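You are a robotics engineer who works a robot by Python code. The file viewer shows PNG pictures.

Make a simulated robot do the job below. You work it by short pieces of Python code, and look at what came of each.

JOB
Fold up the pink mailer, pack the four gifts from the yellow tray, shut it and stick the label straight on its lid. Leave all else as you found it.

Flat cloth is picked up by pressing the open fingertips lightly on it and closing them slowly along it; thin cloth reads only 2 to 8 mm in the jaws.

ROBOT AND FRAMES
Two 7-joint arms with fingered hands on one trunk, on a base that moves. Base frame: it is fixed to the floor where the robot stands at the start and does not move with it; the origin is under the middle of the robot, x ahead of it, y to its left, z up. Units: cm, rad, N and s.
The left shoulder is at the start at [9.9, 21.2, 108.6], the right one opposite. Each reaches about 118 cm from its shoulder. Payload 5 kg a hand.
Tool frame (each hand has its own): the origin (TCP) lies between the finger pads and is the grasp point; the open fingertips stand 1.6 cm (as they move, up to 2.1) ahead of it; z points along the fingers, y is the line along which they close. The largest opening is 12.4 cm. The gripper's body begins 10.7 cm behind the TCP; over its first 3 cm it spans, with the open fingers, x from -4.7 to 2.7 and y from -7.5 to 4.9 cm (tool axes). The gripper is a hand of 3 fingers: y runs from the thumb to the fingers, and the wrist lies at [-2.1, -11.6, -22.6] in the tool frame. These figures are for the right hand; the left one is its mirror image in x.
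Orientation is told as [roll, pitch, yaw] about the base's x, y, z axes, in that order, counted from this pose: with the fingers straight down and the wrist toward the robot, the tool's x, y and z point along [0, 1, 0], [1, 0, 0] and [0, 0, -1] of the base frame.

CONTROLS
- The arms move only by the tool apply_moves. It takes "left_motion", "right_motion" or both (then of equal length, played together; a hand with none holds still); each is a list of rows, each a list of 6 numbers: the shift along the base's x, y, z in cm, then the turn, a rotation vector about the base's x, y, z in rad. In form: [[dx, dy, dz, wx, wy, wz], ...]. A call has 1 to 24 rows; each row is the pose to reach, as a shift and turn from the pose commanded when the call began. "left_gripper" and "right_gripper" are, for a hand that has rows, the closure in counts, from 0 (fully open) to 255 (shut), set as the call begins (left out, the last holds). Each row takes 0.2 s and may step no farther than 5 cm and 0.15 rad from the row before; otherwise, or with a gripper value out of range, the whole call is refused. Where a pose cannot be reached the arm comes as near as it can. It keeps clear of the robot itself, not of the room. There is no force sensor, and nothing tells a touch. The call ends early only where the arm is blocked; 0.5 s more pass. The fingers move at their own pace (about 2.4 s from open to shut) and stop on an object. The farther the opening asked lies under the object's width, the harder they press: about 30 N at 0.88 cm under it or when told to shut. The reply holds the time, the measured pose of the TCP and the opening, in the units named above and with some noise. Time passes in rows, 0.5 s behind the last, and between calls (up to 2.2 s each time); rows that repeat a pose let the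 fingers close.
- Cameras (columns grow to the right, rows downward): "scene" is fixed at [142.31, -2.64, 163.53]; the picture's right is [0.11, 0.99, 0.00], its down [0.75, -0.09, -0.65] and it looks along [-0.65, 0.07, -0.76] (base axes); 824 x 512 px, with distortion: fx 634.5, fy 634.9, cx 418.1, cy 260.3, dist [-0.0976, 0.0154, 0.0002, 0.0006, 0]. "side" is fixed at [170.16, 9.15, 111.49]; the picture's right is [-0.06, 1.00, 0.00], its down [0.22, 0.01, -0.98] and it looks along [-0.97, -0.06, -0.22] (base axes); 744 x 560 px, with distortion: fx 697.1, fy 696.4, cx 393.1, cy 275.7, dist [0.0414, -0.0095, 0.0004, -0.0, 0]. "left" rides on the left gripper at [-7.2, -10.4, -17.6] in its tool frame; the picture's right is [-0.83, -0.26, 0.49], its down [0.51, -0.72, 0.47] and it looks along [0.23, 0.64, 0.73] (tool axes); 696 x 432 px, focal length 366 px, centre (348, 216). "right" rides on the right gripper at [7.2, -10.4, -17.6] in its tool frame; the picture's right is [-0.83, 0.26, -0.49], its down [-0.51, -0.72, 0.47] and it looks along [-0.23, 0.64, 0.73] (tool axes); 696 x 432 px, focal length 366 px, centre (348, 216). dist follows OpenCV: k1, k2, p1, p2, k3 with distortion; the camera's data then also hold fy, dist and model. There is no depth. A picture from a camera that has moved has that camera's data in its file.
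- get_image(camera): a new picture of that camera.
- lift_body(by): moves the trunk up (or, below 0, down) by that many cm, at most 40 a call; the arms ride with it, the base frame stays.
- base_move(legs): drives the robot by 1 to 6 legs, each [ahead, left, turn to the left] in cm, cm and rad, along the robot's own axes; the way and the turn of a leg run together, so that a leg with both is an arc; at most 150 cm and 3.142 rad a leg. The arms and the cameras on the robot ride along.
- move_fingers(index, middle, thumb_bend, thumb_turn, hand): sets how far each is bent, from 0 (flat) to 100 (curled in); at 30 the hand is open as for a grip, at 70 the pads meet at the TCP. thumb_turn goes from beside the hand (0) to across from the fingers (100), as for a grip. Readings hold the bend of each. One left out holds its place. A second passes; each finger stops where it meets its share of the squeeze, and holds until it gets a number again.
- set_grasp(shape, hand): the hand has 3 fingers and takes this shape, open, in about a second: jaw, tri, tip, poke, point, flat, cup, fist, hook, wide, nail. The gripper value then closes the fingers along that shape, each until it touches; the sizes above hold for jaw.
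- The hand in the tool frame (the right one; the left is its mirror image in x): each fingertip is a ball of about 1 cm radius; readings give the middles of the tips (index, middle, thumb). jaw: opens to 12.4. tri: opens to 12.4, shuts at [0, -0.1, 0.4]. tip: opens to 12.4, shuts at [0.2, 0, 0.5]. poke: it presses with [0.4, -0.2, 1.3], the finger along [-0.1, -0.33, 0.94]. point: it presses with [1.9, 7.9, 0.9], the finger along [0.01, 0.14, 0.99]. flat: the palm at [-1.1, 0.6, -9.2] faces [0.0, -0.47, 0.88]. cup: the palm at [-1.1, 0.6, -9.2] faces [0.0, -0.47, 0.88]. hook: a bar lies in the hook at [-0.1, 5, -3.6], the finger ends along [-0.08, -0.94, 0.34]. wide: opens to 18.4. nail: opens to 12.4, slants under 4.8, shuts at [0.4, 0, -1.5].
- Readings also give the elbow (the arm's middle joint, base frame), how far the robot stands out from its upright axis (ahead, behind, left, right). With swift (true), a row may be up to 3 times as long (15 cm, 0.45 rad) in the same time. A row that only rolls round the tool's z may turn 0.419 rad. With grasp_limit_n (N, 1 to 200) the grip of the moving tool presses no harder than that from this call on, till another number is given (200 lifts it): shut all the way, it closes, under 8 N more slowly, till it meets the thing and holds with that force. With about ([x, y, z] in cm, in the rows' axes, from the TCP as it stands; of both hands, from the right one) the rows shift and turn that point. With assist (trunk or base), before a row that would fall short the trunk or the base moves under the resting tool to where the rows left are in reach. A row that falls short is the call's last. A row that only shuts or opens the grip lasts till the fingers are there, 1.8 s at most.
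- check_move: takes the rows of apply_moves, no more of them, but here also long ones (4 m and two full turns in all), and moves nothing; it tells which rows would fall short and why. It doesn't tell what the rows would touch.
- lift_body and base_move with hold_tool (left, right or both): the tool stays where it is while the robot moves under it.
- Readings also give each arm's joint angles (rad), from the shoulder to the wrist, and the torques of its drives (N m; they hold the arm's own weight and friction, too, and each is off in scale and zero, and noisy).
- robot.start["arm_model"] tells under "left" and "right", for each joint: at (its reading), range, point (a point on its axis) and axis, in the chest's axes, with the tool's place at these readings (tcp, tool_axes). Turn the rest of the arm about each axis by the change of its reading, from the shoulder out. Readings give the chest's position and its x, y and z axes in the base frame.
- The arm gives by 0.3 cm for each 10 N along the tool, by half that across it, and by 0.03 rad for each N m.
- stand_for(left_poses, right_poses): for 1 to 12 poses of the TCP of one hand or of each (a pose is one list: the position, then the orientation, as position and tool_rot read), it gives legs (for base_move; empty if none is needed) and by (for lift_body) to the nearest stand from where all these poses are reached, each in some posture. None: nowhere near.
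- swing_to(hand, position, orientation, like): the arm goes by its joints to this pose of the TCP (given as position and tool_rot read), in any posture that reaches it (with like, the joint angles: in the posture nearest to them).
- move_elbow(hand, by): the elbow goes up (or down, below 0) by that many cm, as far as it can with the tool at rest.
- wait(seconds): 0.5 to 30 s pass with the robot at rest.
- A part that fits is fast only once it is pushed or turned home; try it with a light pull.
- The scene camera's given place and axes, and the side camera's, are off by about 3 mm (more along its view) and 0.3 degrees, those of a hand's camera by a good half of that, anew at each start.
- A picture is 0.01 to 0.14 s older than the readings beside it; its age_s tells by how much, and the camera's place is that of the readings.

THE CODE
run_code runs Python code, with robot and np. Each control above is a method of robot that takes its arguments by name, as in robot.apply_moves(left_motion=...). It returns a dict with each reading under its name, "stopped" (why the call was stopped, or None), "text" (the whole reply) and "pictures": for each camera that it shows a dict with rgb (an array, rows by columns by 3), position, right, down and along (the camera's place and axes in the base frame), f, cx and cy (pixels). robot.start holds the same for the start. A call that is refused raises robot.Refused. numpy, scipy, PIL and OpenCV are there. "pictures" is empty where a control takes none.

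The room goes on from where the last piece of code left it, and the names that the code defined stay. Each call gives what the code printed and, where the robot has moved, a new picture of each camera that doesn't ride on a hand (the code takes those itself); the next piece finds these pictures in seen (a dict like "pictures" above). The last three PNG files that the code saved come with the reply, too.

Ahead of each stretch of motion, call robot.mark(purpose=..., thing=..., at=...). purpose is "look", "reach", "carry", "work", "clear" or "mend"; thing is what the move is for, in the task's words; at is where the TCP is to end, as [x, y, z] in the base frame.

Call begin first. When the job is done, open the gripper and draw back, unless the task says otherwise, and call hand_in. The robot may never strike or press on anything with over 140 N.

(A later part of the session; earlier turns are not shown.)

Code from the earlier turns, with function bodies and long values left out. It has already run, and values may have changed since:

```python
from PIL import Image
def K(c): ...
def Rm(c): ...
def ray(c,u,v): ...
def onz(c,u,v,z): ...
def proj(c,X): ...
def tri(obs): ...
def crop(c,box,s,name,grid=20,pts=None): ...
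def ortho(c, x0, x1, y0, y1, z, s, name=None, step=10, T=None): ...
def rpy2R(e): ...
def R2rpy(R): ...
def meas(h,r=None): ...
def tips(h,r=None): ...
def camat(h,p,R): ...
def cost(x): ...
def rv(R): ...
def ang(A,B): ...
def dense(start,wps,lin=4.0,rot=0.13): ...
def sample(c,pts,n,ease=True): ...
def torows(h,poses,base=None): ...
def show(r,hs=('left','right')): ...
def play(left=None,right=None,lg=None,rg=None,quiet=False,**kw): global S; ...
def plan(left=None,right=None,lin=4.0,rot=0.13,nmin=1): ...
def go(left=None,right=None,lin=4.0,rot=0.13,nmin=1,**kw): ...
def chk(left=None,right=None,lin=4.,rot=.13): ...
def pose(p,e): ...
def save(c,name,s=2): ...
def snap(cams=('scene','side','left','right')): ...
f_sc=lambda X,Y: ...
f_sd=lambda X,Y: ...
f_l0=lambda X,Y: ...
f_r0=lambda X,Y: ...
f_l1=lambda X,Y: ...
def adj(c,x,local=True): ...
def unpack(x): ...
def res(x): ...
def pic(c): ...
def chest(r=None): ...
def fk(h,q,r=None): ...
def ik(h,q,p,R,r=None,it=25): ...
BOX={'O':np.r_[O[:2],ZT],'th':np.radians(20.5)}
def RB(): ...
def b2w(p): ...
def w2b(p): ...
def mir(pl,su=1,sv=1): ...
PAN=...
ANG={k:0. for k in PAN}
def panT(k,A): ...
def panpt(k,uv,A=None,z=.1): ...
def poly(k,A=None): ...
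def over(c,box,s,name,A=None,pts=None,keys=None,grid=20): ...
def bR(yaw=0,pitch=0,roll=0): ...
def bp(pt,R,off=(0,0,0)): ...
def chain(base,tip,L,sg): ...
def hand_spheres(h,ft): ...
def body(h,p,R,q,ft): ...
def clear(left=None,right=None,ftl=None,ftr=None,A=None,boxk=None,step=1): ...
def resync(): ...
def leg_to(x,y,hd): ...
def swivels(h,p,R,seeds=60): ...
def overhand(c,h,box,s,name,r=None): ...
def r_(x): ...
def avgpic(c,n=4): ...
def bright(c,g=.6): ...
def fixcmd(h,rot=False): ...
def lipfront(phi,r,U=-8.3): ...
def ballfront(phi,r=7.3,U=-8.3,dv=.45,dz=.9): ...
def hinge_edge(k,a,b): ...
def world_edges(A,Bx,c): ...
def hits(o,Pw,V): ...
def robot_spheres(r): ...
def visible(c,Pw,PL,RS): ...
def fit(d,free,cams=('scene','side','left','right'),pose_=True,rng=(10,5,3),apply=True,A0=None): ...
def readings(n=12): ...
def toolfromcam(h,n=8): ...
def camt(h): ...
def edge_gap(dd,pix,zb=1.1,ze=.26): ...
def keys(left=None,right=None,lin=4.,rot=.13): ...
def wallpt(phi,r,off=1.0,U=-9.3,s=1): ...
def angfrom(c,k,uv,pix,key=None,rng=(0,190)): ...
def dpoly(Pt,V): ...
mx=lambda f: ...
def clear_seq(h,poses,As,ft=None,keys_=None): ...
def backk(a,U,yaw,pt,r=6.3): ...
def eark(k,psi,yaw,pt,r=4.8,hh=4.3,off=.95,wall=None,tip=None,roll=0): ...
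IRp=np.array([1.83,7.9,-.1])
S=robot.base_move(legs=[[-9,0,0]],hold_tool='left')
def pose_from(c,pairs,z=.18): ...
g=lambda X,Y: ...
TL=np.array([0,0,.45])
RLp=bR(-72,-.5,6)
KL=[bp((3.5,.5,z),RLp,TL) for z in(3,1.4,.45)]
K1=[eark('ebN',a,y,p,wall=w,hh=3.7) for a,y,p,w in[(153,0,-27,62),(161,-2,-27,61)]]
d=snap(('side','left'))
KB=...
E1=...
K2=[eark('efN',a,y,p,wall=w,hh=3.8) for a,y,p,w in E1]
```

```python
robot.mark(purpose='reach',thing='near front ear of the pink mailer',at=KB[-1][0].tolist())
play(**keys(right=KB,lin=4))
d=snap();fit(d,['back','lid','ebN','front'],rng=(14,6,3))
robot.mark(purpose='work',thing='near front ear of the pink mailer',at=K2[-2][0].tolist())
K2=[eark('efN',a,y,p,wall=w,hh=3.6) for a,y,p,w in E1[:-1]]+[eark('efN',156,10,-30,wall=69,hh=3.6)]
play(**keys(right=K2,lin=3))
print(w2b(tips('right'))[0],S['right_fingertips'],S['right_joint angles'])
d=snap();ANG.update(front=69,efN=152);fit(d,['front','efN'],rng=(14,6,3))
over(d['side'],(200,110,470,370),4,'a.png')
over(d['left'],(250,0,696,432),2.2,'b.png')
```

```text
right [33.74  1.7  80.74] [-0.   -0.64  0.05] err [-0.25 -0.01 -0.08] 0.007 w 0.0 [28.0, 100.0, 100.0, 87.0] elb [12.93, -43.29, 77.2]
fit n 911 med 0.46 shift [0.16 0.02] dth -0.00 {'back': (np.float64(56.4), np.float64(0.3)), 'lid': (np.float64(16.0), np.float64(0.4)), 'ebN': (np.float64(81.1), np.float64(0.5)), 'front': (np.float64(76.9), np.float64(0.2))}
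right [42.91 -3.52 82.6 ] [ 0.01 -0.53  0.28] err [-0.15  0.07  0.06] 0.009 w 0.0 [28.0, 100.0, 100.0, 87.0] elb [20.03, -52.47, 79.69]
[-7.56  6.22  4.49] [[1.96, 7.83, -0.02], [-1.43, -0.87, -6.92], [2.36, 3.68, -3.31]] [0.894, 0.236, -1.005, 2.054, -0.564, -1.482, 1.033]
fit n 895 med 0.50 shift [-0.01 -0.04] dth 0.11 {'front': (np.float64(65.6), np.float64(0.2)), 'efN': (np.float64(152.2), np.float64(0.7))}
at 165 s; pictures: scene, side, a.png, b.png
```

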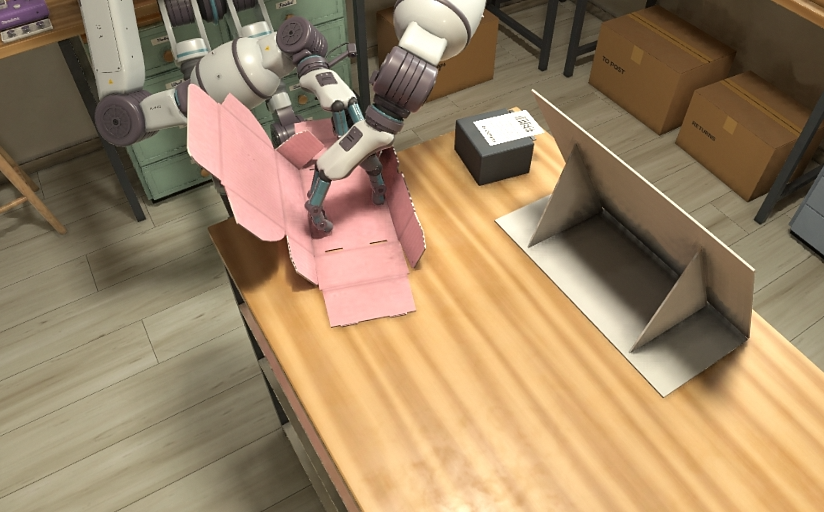

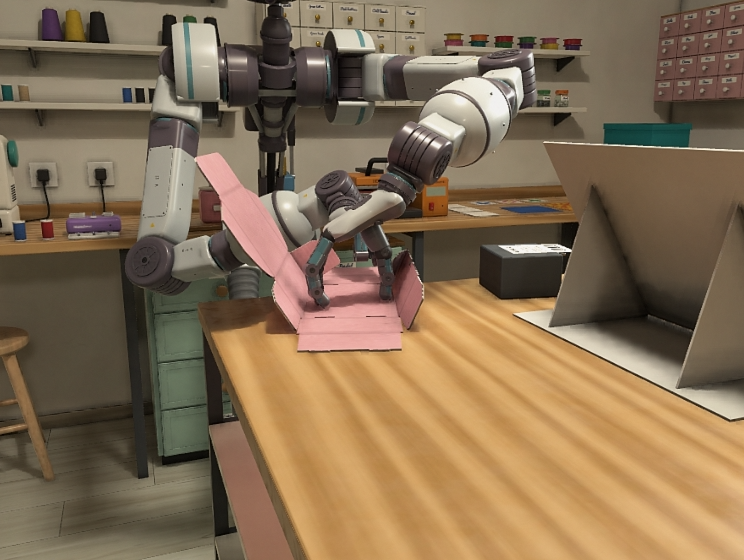

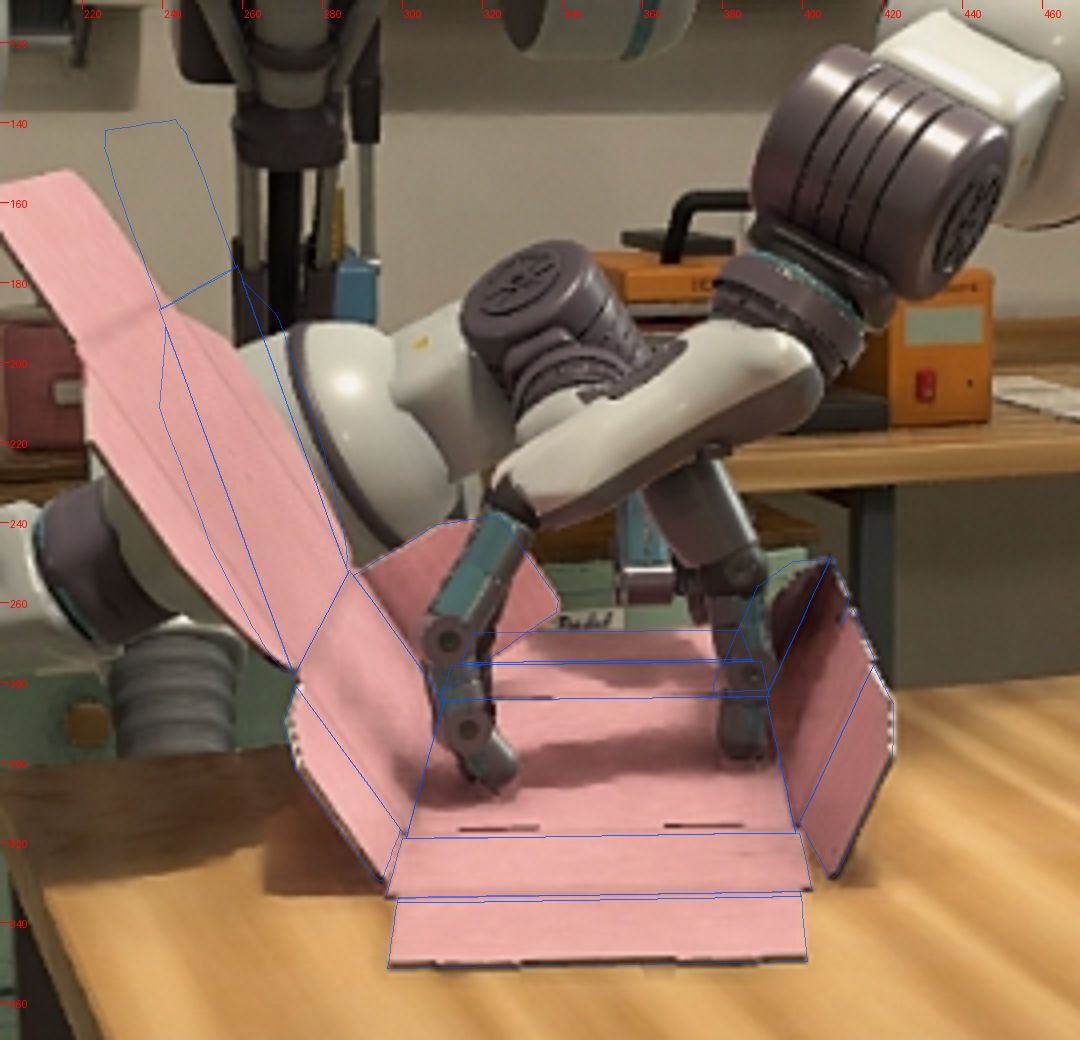

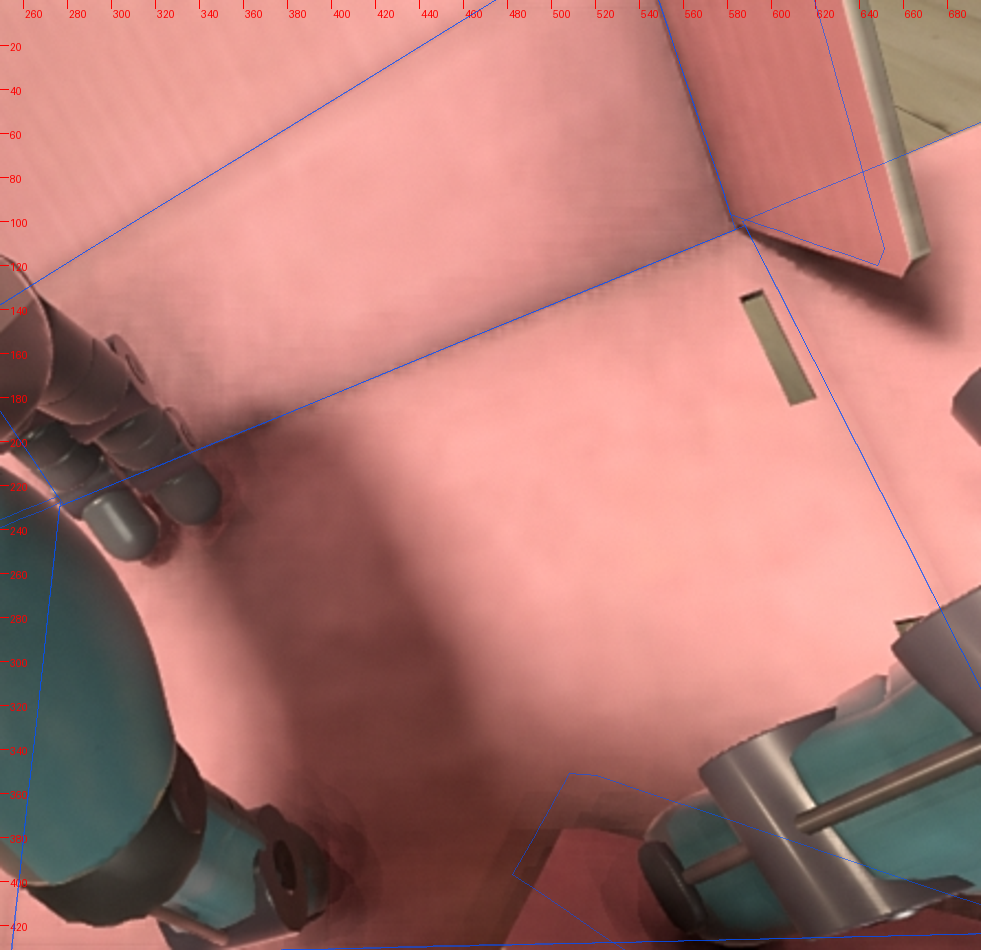

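```python
ANG.update(lid=1,efN=79,front=65.6,back=56.5,ebN=79)
KB=[eark('efN',a,y,p,wall=66,hh=3.8) for a,y,p in[(130,8,-31),(104,6,-32),(80,4,-33),(60,3,-33)]]
KF=[bp((-15.5,10,4.8),bR(0,-33),IRp),bp((-13.5,12.4,4.6),bR(-4,-33),IRp),bp(wallpt(56,5.3,.95,-9.8),bR(-6,-33),IRp)]+[bp(wallpt(a,5.3,.95,-9.8),bR(-6,-33),IRp) for a in(70,82,92,80,68)]
KM=[bp((-15.5,10.5,5.5),bR(2,-33),IRp),bp((-18.5,0,5),bR(14,-36),IRp),bp((-17,-13.5,3.4),bR(30,-42),IRp)]
KK=[bp(wallpt(a,5.3,.95,-9.6,-1),bR(36,p),IRp) for a,p in((45,-44),(58,-42),(70,-40),(82,-38),(92,-38),(80,-39),(64,-41))]
As=[dict(efN=a) for a in(130,104,80,79)]+[{}]*3+[dict(front=a) for a in(70,82,92,80,77)]+[dict(front=77)]*3+[dict(front=77,back=a) for a in(56.5,58,70,82,92,80,72)]
clear_seq('right',KB+KF+KM+KK,As)
```

```text
{'efN': 130} [ 0.9  0.2 -1.   2.1 -0.6 -1.5  1. ]  {'efN': '-0.1 index14'}
{'efN': 104} [ 0.8  0.2 -1.   2.1 -0.7 -1.6  1. ]  {'efN': '-0.0 index14'}
{'efN': 80} [ 0.8  0.2 -1.1  2.1 -0.8 -1.6  1.1]  {'efN': '0.0 index14'}
{'efN': 79} [ 0.8  0.2 -1.1  2.1 -0.8 -1.6  1.1]  {}
{} [ 0.8  0.  -1.1  2.  -0.9 -1.7  1.1]  {}
{} [ 0.9 -0.  -1.1  1.9 -0.9 -1.7  1.1]  {}
{} [ 0.9 -0.  -1.1  1.8 -0.9 -1.7  1.2]  {'front': '0.1 index8', 'efN': '0.1 index8'}
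{'front': 70} [ 0.9 -0.  -1.1  1.8 -0.9 -1.7  1.1]  {'front': '-0.5 index8', 'efN': '-0.5 index8'}
{'front': 82} [ 0.9  0.  -1.1  1.9 -0.9 -1.7  1.1]  {'front': '-0.2 index9', 'efN': '-0.2 index9'}
{'front': 92} [ 0.9  0.  -1.1  1.9 -0.9 -1.7  1.1]  {'front': '0.1 index9', 'efN': '0.1 index9'}
{'front': 80} [ 0.9  0.  -1.1  1.9 -0.9 -1.7  1.1]  {'front': '-0.2 index9', 'efN': '-0.2 index9'}
{'front': 77} [ 0.9 -0.  -1.1  1.8 -0.9 -1.7  1.1]  {'front': '0.4 index8', 'efN': '0.4 index8'}
{'front': 77} [ 0.8  0.1 -1.1  2.  -0.8 -1.7  1.1]  {}
{'front': 77} [ 0.8  0.4 -1.1  2.3 -0.8 -1.5  1.1]  {}
{'front': 77} [ 0.7  1.  -1.1  2.4 -0.8 -0.9  1.5]  {}
{'front': 77, 'back': 56.5} [ 0.8  1.  -1.   2.2 -0.7 -0.7  1.5]  {'back': '1.0 index14', 'lid': '1.2 index9', 'ebN': '1.1 index9', 'dustN': '1.3 index8'}
{'front': 77, 'back': 58} [ 0.9  1.  -1.1  2.2 -0.6 -0.7  1.5]  {'back': '-0.1 index14', 'lid': '0.2 index9', 'ebN': '0.1 index9', 'dustN': '0.2 index8'}
{'front': 77, 'back': 70} [ 0.9  1.  -1.1  2.3 -0.5 -0.8  1.4]  {'back': '-0.1 index14', 'lid': '0.4 index9', 'ebN': '0.3 index9', 'dustN': '0.5 index9'}
{'front': 77, 'back': 82} [ 1.   1.  -1.1  2.3 -0.4 -0.8  1.3]  {'back': '-0.1 index14', 'lid': '0.7 index9', 'ebN': '0.6 index11', 'dustN': '0.8 index9'}
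{'front': 77, 'back': 92} [ 1.   0.9 -1.1  2.3 -0.4 -0.8  1.3]  {'back': '-0.2 index14', 'lid': '0.9 index11', 'ebN': '0.7 index12', 'dustN': '1.1 index11'}
{'front': 77, 'back': 80} [ 0.9  1.  -1.1  2.3 -0.4 -0.8  1.4]  {'back': '-0.1 index14', 'lid': '0.6 index9', 'ebN': '0.5 index11', 'dustN': '0.7 index9'}
{'front': 77, 'back': 72} [ 0.9  1.  -1.1  2.3 -0.5 -0.7  1.4]  {'back': '0.6 index14', 'lid': '1.2 index9', 'ebN': '1.1 index11', 'dustN': '1.3 index9'}
at 165 s; pictures: none, as the robot has not moved
```

```python
KF=[bp((-15.5,10,4.8),bR(0,-33),IRp),bp((-13.5,12.6,4.6),bR(-4,-33),IRp),bp(wallpt(54,5.3,.95,-9.8),bR(-6,-33),IRp)]+[bp(wallpt(a,5.3,.95,-9.8),bR(-6,-33),IRp) for a in(68,79,87,76,66)]
KK=[bp(wallpt(a,5.3,.95,-9.6,-1),bR(36,p),IRp) for a,p in((45,-44),(58,-42),(70,-40),(80,-38),(86,-38),(76,-39),(62,-41))]
robot.mark(purpose='work',thing='front wall of the pink mailer',at=KF[-3][0].tolist())
play(**keys(right=KB+KF,lin=4))
robot.mark(purpose='work',thing='back wall of the pink mailer',at=KK[-3][0].tolist())
play(**keys(right=KM+KK,lin=4.5))
d=snap();ANG.update(front=77,back=72,lid=0);fit(d,['front','back','lid','efN','ebN'],rng=(14,6,3))
over(d['side'],(200,110,470,370),4,'a.png')
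over(d['left'],(250,0,696,432),2.2,'b.png')
```

```text
right [39.47  2.34 82.38] [ 0.   -0.58  0.01] err [-0.09  0.13  0.11] 0.006 w 11.9 [28.0, 100.0, 100.0, 87.0] elb [16.38, -41.23, 79.08]
right [ 45.47 -22.15  81.13] [ 0.   -0.72  0.74] err [-0.17  0.07 -0.04] 0.002 w 11.9 [29.0, 100.0, 100.0, 87.0] elb [23.67, -82.93, 96.65]
fit n 1124 med 0.52 shift [0.02 0.01] dth -0.06 {'front': (np.float64(78.1), np.float64(0.3)), 'back': (np.float64(71.3), np.float64(0.2)), 'lid': (np.float64(-1.5), np.float64(0.3)), 'efN': (np.float64(83.6), np.float64(0.2)), 'ebN': (np.float64(78.0), np.float64(0.2))}
at 172 s; pictures: scene, side, a.png, b.png
```

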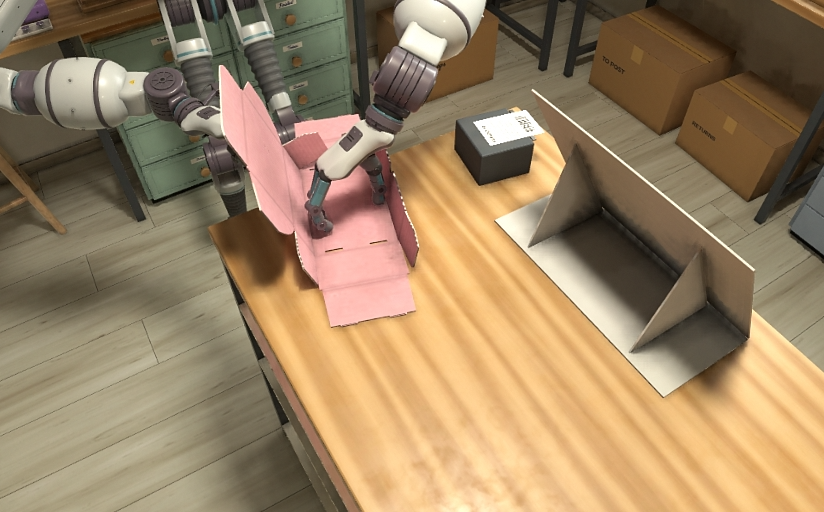

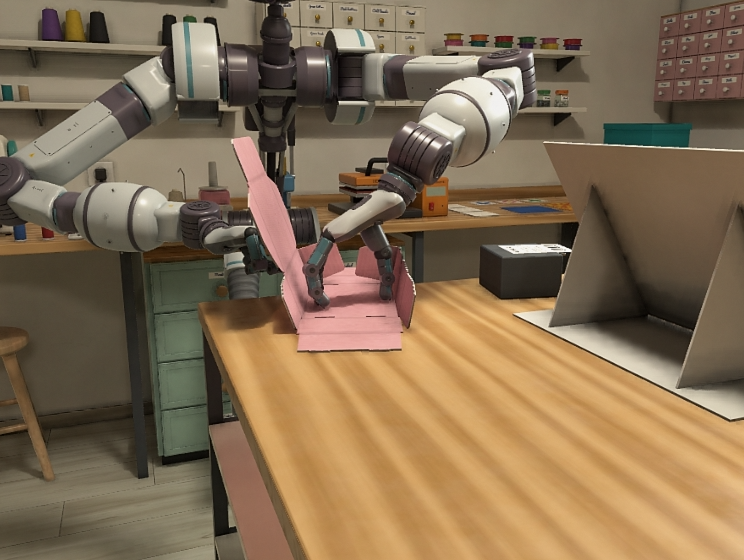

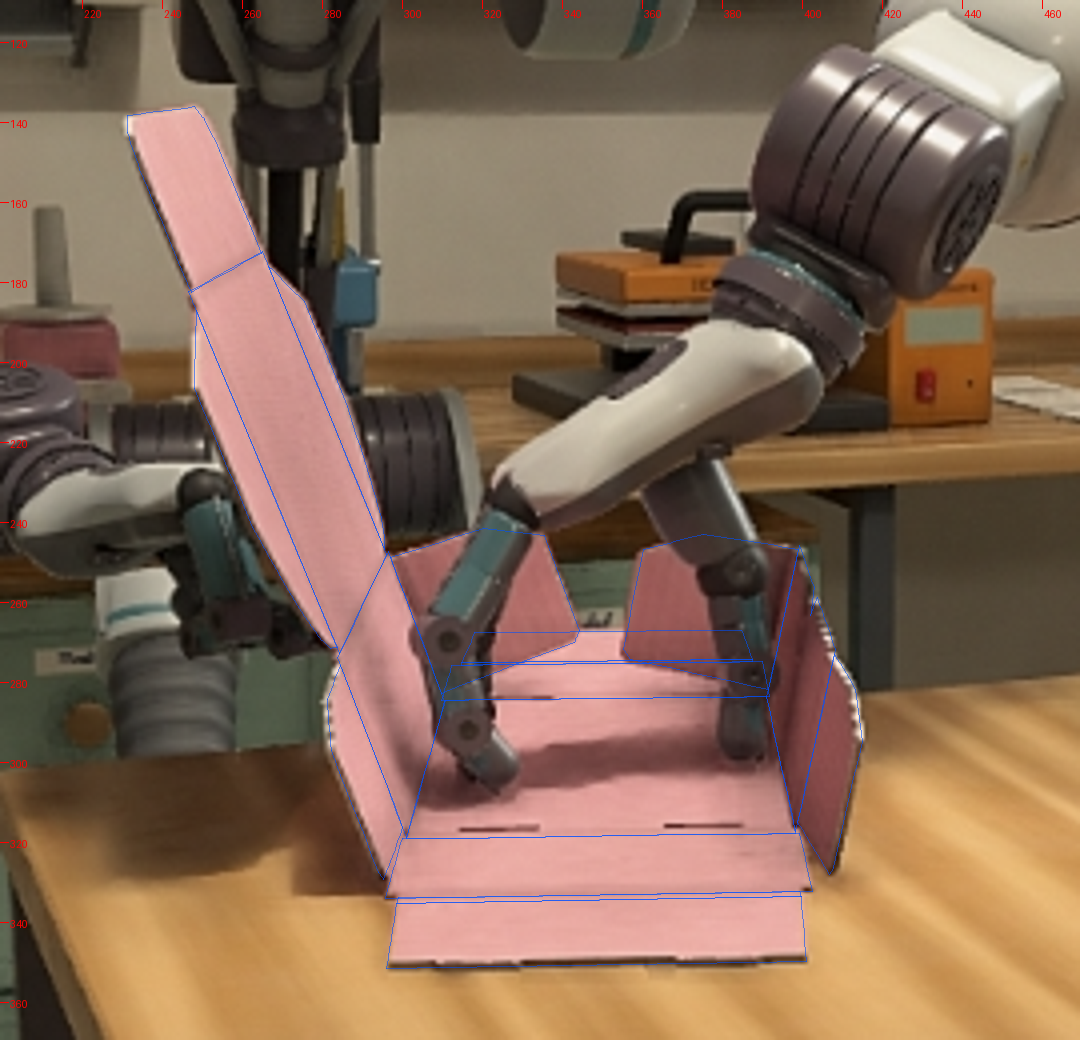

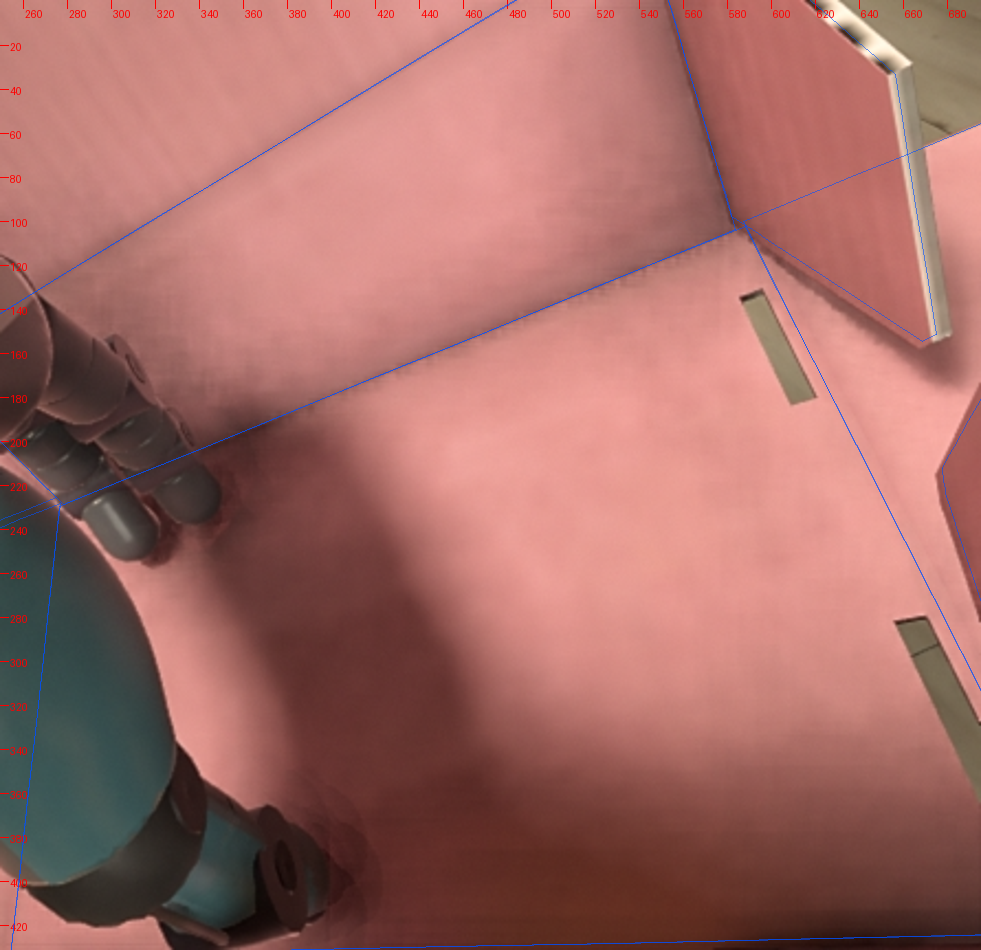

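```python
import inspect
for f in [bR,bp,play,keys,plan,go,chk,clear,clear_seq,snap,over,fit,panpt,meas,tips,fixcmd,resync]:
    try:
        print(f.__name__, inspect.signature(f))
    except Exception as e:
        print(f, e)
print(BOX, ANG)
print(PAN.keys() if isinstance(PAN,dict) else PAN)
print({k:(v if not hasattr(v,'shape') else v.shape) for k,v in S.items() if k not in('text','pictures')})
d=snap()
save(d['left']['rgb'],'l.png') if False else None
print(type(d), d.keys())
```

```text
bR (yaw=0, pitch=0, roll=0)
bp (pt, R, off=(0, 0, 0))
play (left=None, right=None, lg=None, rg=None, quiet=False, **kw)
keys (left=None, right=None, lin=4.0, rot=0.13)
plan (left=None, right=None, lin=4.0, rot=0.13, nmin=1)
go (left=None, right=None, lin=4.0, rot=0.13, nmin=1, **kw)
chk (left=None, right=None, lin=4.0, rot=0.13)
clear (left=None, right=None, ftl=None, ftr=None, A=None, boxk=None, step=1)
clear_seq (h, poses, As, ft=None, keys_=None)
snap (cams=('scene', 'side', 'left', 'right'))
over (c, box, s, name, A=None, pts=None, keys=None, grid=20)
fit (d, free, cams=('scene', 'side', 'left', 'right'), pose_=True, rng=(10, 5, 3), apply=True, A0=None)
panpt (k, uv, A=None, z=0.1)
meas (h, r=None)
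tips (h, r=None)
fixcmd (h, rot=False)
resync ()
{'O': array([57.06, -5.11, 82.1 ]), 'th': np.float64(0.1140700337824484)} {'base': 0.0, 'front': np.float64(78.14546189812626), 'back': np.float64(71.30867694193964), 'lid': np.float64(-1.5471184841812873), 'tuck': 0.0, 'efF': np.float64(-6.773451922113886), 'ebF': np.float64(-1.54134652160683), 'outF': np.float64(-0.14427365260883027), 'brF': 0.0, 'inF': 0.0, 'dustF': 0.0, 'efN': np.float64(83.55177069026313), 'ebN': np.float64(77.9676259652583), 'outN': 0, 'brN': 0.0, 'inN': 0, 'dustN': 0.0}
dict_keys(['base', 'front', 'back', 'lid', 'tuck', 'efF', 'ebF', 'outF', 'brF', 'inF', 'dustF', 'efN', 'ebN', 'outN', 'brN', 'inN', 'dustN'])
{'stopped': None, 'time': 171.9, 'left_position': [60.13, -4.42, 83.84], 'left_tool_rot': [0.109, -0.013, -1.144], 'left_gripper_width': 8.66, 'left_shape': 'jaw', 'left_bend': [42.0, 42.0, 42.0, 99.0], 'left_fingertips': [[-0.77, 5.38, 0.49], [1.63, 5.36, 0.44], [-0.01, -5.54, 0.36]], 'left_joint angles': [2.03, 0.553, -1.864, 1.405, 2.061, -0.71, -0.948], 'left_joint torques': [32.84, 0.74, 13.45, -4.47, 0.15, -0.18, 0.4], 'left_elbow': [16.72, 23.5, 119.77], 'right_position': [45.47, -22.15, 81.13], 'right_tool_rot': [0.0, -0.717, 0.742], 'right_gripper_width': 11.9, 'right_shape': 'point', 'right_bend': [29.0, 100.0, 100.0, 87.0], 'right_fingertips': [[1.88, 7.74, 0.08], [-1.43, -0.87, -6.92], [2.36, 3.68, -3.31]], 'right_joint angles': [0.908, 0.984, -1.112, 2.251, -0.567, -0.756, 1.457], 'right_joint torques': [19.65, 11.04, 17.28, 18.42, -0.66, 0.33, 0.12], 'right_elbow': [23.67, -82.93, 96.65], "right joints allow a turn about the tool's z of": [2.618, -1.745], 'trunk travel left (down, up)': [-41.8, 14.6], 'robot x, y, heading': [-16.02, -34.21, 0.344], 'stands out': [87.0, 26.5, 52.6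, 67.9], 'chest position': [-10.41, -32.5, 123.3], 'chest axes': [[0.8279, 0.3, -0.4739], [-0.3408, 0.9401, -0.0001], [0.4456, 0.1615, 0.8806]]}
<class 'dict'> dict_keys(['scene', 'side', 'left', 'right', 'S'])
at 172 s; pictures: none, as the robot has not moved
```

```python
def quad(d,name,model=True,s=1.2):
    ims=[]
    for k in ('scene','side','left','right'):
        c=d[k];H,W=c['rgb'].shape[:2]
        if model: over(c,np.array((0,0,W,H)),s,'/tmp/_t.png',grid=0) if False else over(c,(0,0,W,H),s,'/tmp/_t.png',grid=0)
        else: save(c,'/tmp/_t.png',s)
        ims.append(Image.open('/tmp/_t.png').convert('RGB').copy())
    W=ims[0].width+ims[1].width;H=max(ims[0].height,ims[1].height)+ims[2].height
    o=Image.new('RGB',(W,H));o.paste(ims[0],(0,0));o.paste(ims[1],(ims[0].width,0));y=max(ims[0].height,ims[1].height);o.paste(ims[2],(0,y));o.paste(ims[3],(ims[0].width,y));o.save(name)
quad(d,'q.png',False,1.1)
over(d['left'],(0,0,696,432),2,'l.png',grid=0)
```

```text
at 172 s; pictures: _t.png, q.png, l.png
```

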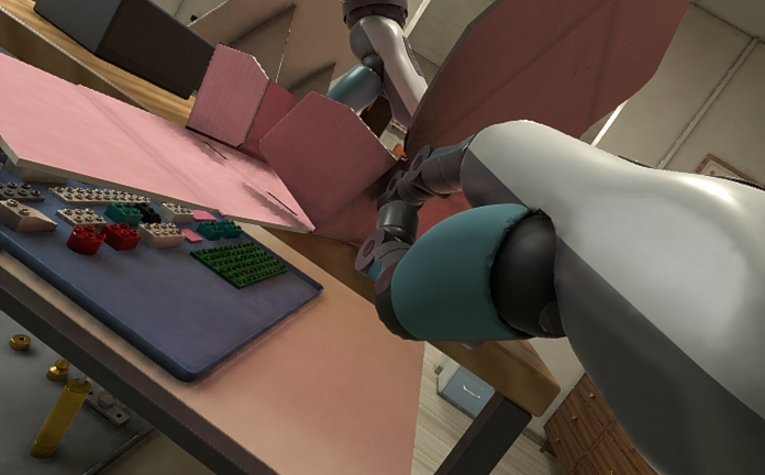

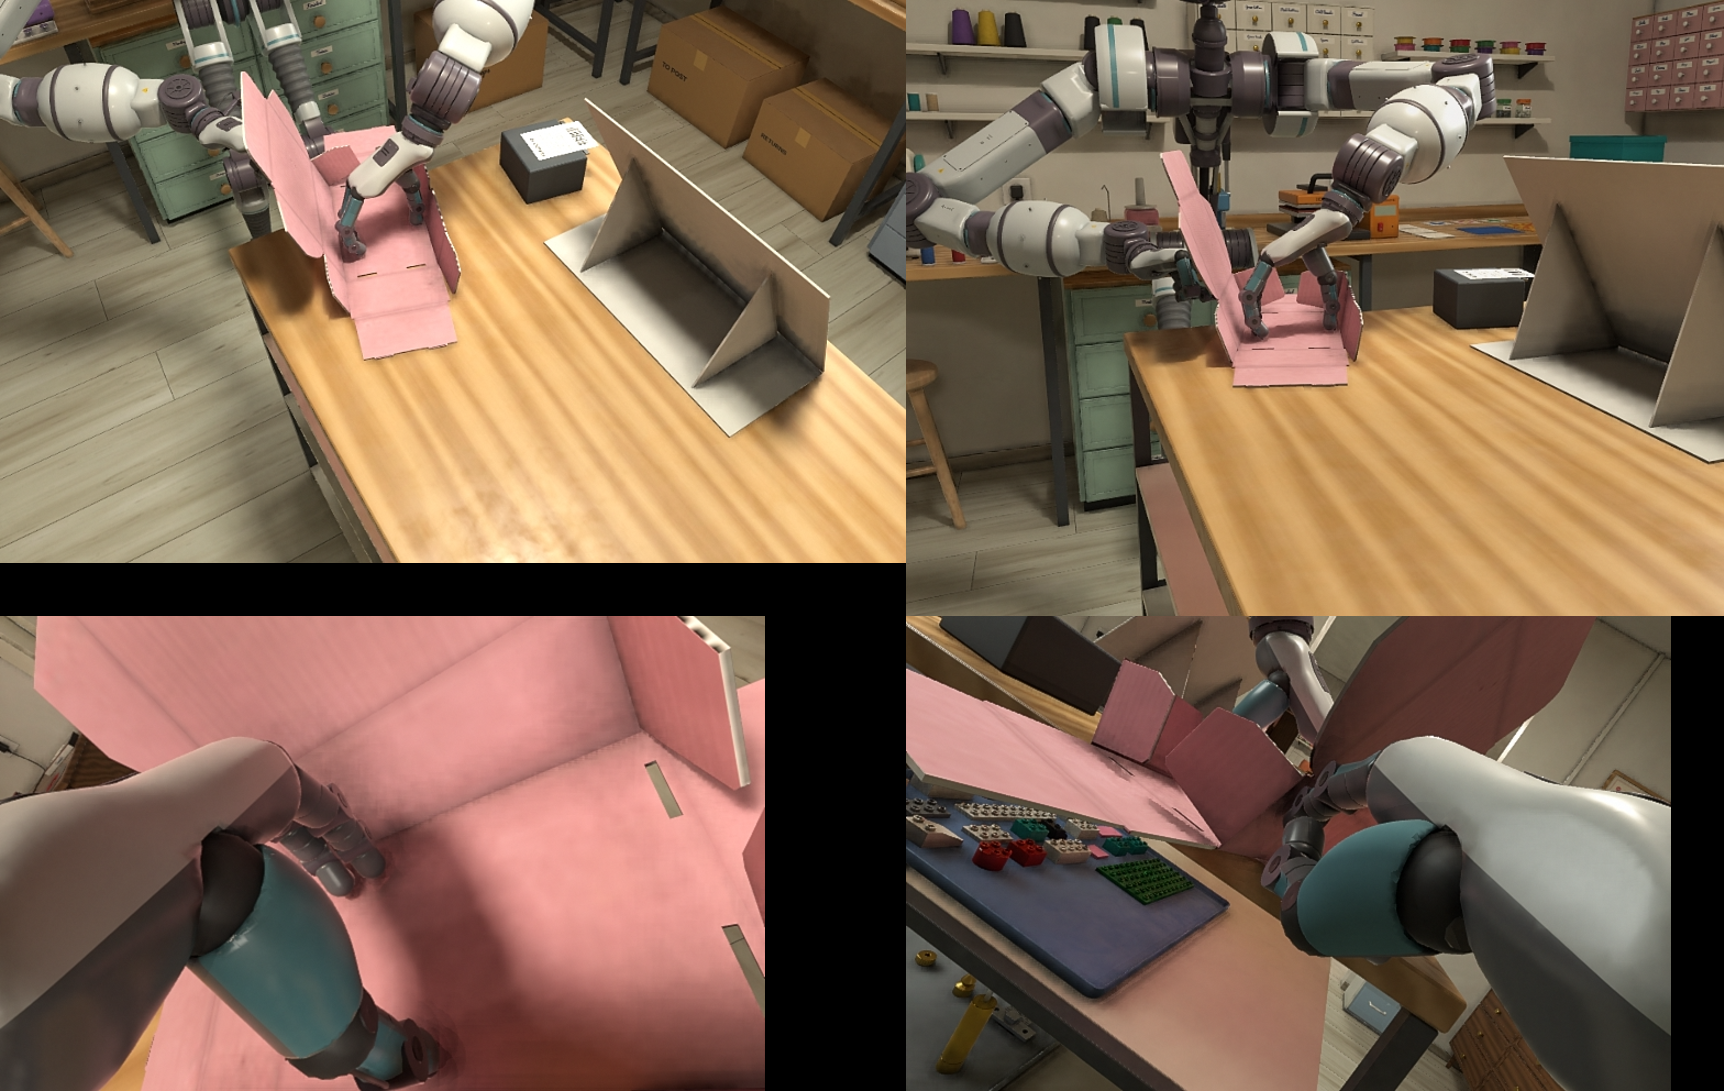

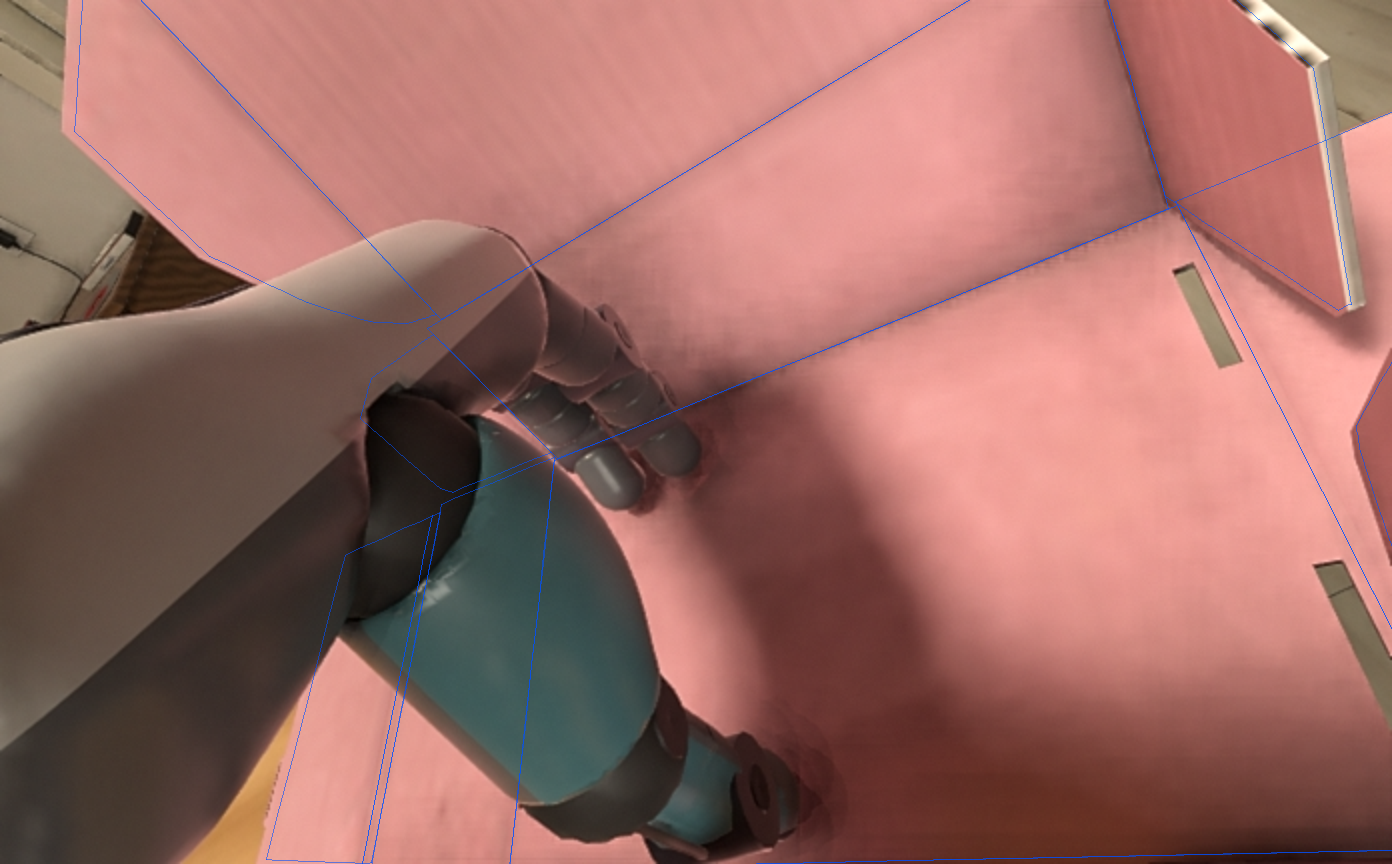

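```python
def dv(f): f=np.radians(f);return np.array([-np.cos(f),np.sin(f)])
def nv(f): f=np.radians(f);return np.array([-np.sin(f),-np.cos(f)])
def fball(al,be,r=4.5,off=.97): return np.array([-11.55,.09])+7.5*dv(al)+.6*dv(al+be/2)+r*dv(al+be)+off*nv(al+be)
def ftj(half): return [[.85,half-.05,.5],[-1.6,half-.05,.48],[0,-half-.05,.38]]
def rollpose(f,pitch,half,yaw=4,V=.4):
    return bp((f[0],V,f[1]),bR(yaw,pitch),(-.35,half-.05,.5))
seq=[(0,0,-80),(20,9,-80),(40,18,-80),(60,27,-77),(80,36,-70),(90,45,-61),(90,68,-52),(90,90,-39),(90,112,-26),(90,135,-12),(90,160,-3),(90,178,0)]
halfs=[3.85]*8+[3.4,2.8,2.0,1.4]
P=[];As=[]
for (al,be,pi),hf in zip(seq,halfs):
    f=fball(al,be);p=rollpose(f,pi,hf);P.append(p);As.append({'outN':al,'brN':be/2,'inN':be/2,'efN':84 if al<80 else 90,'ebN':78 if al<80 else 90})
    th=w2b(p[0]+p[1]@np.array(ftj(hf)[2]));print(al,be,pi,f.round(2),'thumb',th.round(2))
for p,A,hf in zip(P,As,halfs):
    pass
clear_seq('right',P[:8],As[:8],ftj(3.85))
clear(right=keys(right=P)['right'],ftr=ftj(3.5))
chk(right=P)
```

```text
0 0 -80 [-24.15  -0.88] thumb [-25.63   0.65  -8.44]
20 9 -80 [-23.55   4.24] thumb [-25.03   0.65  -3.32]
40 18 -80 [-20.9    8.67] thumb [-22.37   0.65   1.1 ]
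60 27 -77 [-16.67  11.6 ] thumb [-18.54   0.62   4.13]
80 36 -70 [-11.67  12.54] thumb [-14.43   0.56   5.35]
90 45 -61 [-8.82 12.01] thumb [-12.68   0.48   5.34]
90 68 -52 [-7.41 10.67] thumb [-12.25   0.41   4.68]
90 90 -39 [-6.63  8.98] thumb [-12.69   0.33   4.23]
90 112 -26 [-6.52  7.14] thumb [-12.69   0.32   4.27]
90 135 -12 [-7.13  5.32] thumb [-12.64   0.37   4.28]
90 160 -3 [-8.51  3.8 ] thumb [-12.52   0.47   3.71]
90 178 0 [-9.82  3.14] thumb [-12.64   0.55   3.26]
{'outN': 0, 'brN': 0.0, 'inN': 0.0, 'efN': 84, 'ebN': 78} [ 0.6  0.3 -1.2  1.7 -1.9 -1.4  1.7]  {'inN': '-1.0 index11'}
{'outN': 20, 'brN': 4.5, 'inN': 4.5, 'efN': 84, 'ebN': 78} [ 0.6  0.3 -1.2  1.8 -1.8 -1.4  1.6]  {'inN': '-1.1 middle24'}
{'outN': 40, 'brN': 9.0, 'inN': 9.0, 'efN': 84, 'ebN': 78} [ 0.7  0.3 -1.2  1.9 -1.8 -1.3  1.5]  {'inN': '-0.1 middle29'}
{'outN': 60, 'brN': 13.5, 'inN': 13.5, 'efN': 84, 'ebN': 78} [ 0.7  0.3 -1.1  2.  -1.6 -1.3  1.4]  {'inN': '-0.1 middle29'}
{'outN': 80, 'brN': 18.0, 'inN': 18.0, 'efN': 90, 'ebN': 90} [ 0.7  0.2 -1.   2.  -1.4 -1.2  1.3]  {'outN': '0.9 thumb44', 'inN': '-0.1 middle29'}
{'outN': 90, 'brN': 22.5, 'inN': 22.5, 'efN': 90, 'ebN': 90} [ 0.7  0.2 -0.9  2.  -1.2 -1.2  1.2]  {'efN': '0.6 thumb44', 'outN': '0.1 thumb44', 'inN': '-0.1 middle29'}
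{'outN': 90, 'brN': 34.0, 'inN': 34.0, 'efN': 90, 'ebN': 90} [ 0.8  0.2 -0.9  2.1 -1.  -1.2  1. ]  {'efN': '0.2 thumb44', 'ebN': '1.1 thumb44', 'outN': '-0.3 thumb44', 'inN': '-0.1 middle29'}
{'outN': 90, 'brN': 45.0, 'inN': 45.0, 'efN': 90, 'ebN': 90} [ 0.8  0.1 -0.8  2.1 -0.8 -1.4  0.9]  {'efN': '0.6 thumb44', 'ebN': '1.2 thumb44', 'outN': '0.1 thumb44', 'inN': '-0.0 index14'}
right q [ 0.9  -0.09 -0.55  1.96 -0.3  -1.85  0.58] elbow [ 16.46 -38.55  79.9 ]
{'r:table': (2.1, 'index', 27), 'L-R': (3.1, 'palm', 'middle', 24)}
22 rows: every row is in reach
right fingertips at the last pose, as now bent (base frame): [[52.9, -2.3, 85.8], [45.1, -7.1, 92.6], [48.9, -2.6, 89.0]]
at 172 s; pictures: scene, side
```

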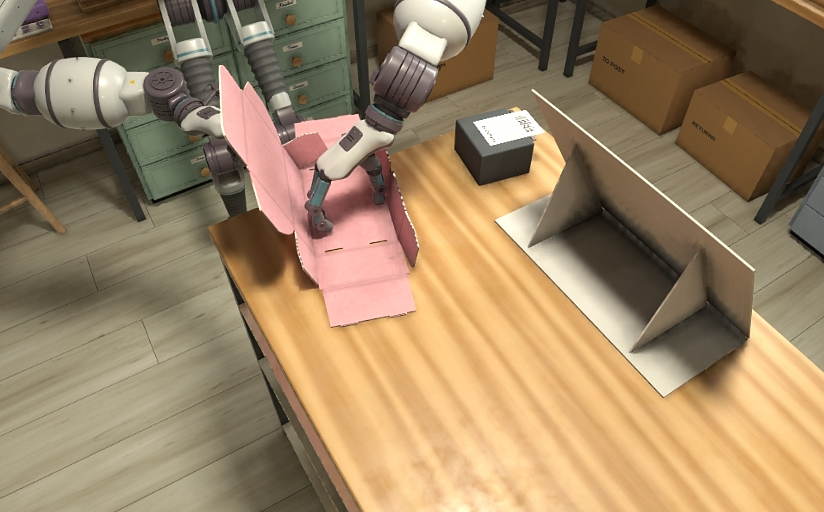

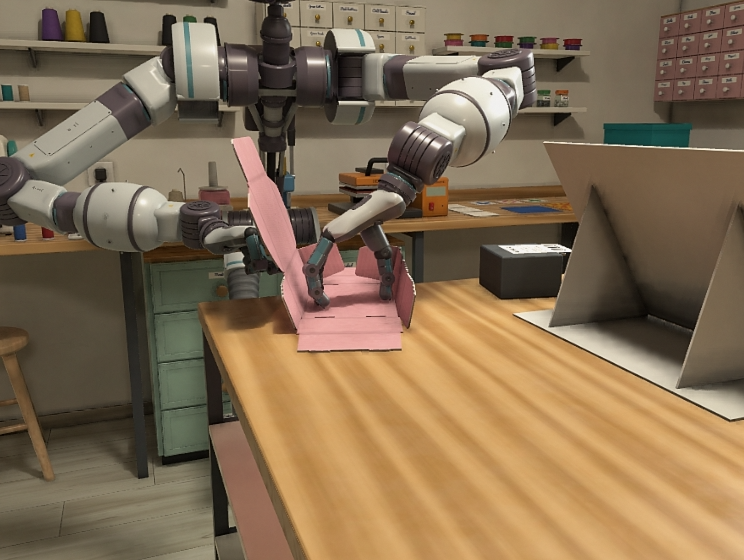

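```python
W=[rollpose((-21,2.5),-58,5,yaw=27,V=-12.5),rollpose((-28,-1.5),-76,4.2,yaw=14,V=-7),rollpose((-25.2,-3.0),-80,3.85,yaw=5,V=-.5),rollpose((-24.3,-2.3),-80,3.85)]
pl=plan(right=W)
clear(**pl,ftr=ftj(5),boxk=list(PAN));clear(**pl,ftr=ftj(3.85),boxk=list(PAN));clear(**pl,ftr=ftj(7.1),boxk=list(PAN));chk(right=W)
```

```text
right q [ 0.56  0.23 -1.17  1.69 -1.92 -1.39  1.74] elbow [  5.14 -57.58  75.2 ]
{'r:base': (5.0, 'index', 0), 'r:back': (4.0, 'index', 0), 'r:lid': (5.0, 'middle', 0), 'r:ebN': (4.0, 'index', 0), 'r:outN': (3.8, 'index', 1), 'r:brN': (3.6, 'middle', 7), 'r:inN': (-1.1, 'middle', 7), 'r:dustN': (4.1, 'middle', 0), 'L-R': (16.9, 'index', 'middle', 0)}
right q [ 0.56  0.23 -1.17  1.69 -1.92 -1.39  1.74] elbow [  5.14 -57.58  75.2 ]
{'r:base': (5.5, 'index', 0), 'r:back': (4.9, 'index', 0), 'r:lid': (5.8, 'middle', 0), 'r:ebN': (4.9, 'index', 0), 'r:outN': (3.7, 'index', 1), 'r:brN': (4.2, 'middle', 7), 'r:inN': (-1.0, 'middle', 7), 'r:dustN': (4.5, 'middle', 0), 'L-R': (17.5, 'index', 'middle', 0)}
right q [ 0.56  0.23 -1.17  1.69 -1.92 -1.39  1.74] elbow [  5.14 -57.58  75.2 ]
{'r:table': (7.2, 'middle', 0), 'r:base': (4.7, 'index', 0), 'r:back': (2.3, 'index', 0), 'r:lid': (3.7, 'index', 0), 'r:ebN': (2.3, 'index', 0), 'r:outN': (3.7, 'middle', 7), 'r:brN': (3.1, 'middle', 7), 'r:inN': (-0.7, 'index', 7), 'r:dustN': (3.4, 'index', 0), 'L-R': (15.3, 'index', 'middle', 0)}
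8 rows: every row is in reach
right fingertips at the last pose, as now bent (base frame): [[32.5, -5.1, 83.7], [24.9, -9.8, 76.4], [28.5, -5.4, 80.4]]
at 172 s; pictures: scene, side
```

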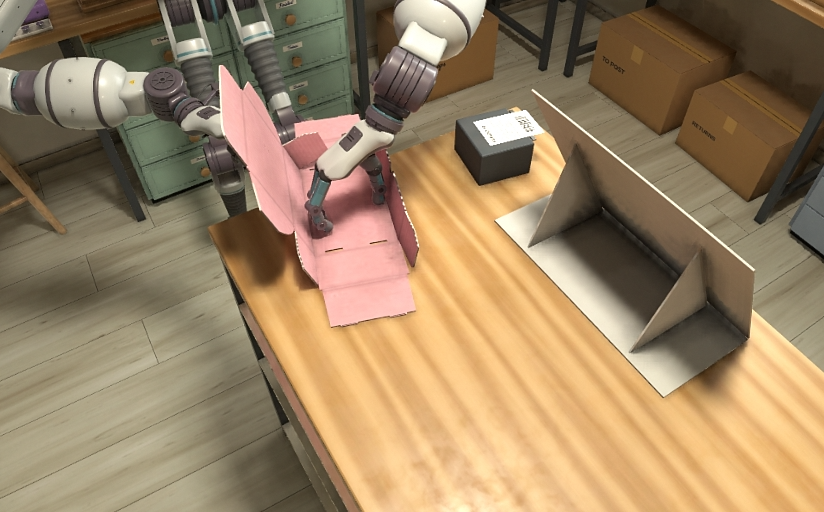

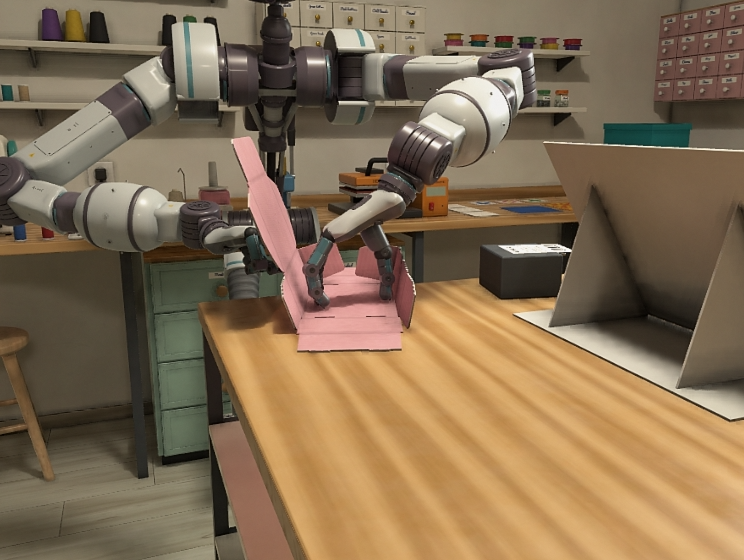

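```python
W=[rollpose((-21,2.2),-58,5,yaw=27,V=-12.5),rollpose((-28,-3),-76,4.2,yaw=14,V=-7.5),rollpose((-24.4,-4.0),-80,3.85)]
robot.mark(purpose='reach',thing='near side flap of the pink mailer',at=list(map(float,W[-1][0])))
S=robot.set_grasp(shape='jaw',hand='right');print(S['right_fingertips'],S['right_position'])
go(right=W,rg=140)
d=snap();print(w2b(tips('right')[0]),w2b(tips('right')[1]),w2b(tips('right')[2]))
quad(d,'q.png',False,1.1)
```

```text
[[0.88, 7.1, 0.34], [-1.49, 6.73, 0.48], [0.22, -6.81, 0.32]] [45.49, -22.17, 81.12]
right [31.36 -7.22 74.55] [ 0.01 -1.4   0.18] err [-0.22  0.13  0.11] 0.003 w 5.49 [52.0, 52.0, 52.0, 100.0] elb [5.14, -57.12, 75.04]
[-24.7    1.64  -3.93] [-24.53  -0.59  -3.94] [-26.03   0.84 -11.48]
at 175 s; pictures: scene, side, _t.png, q.png
```

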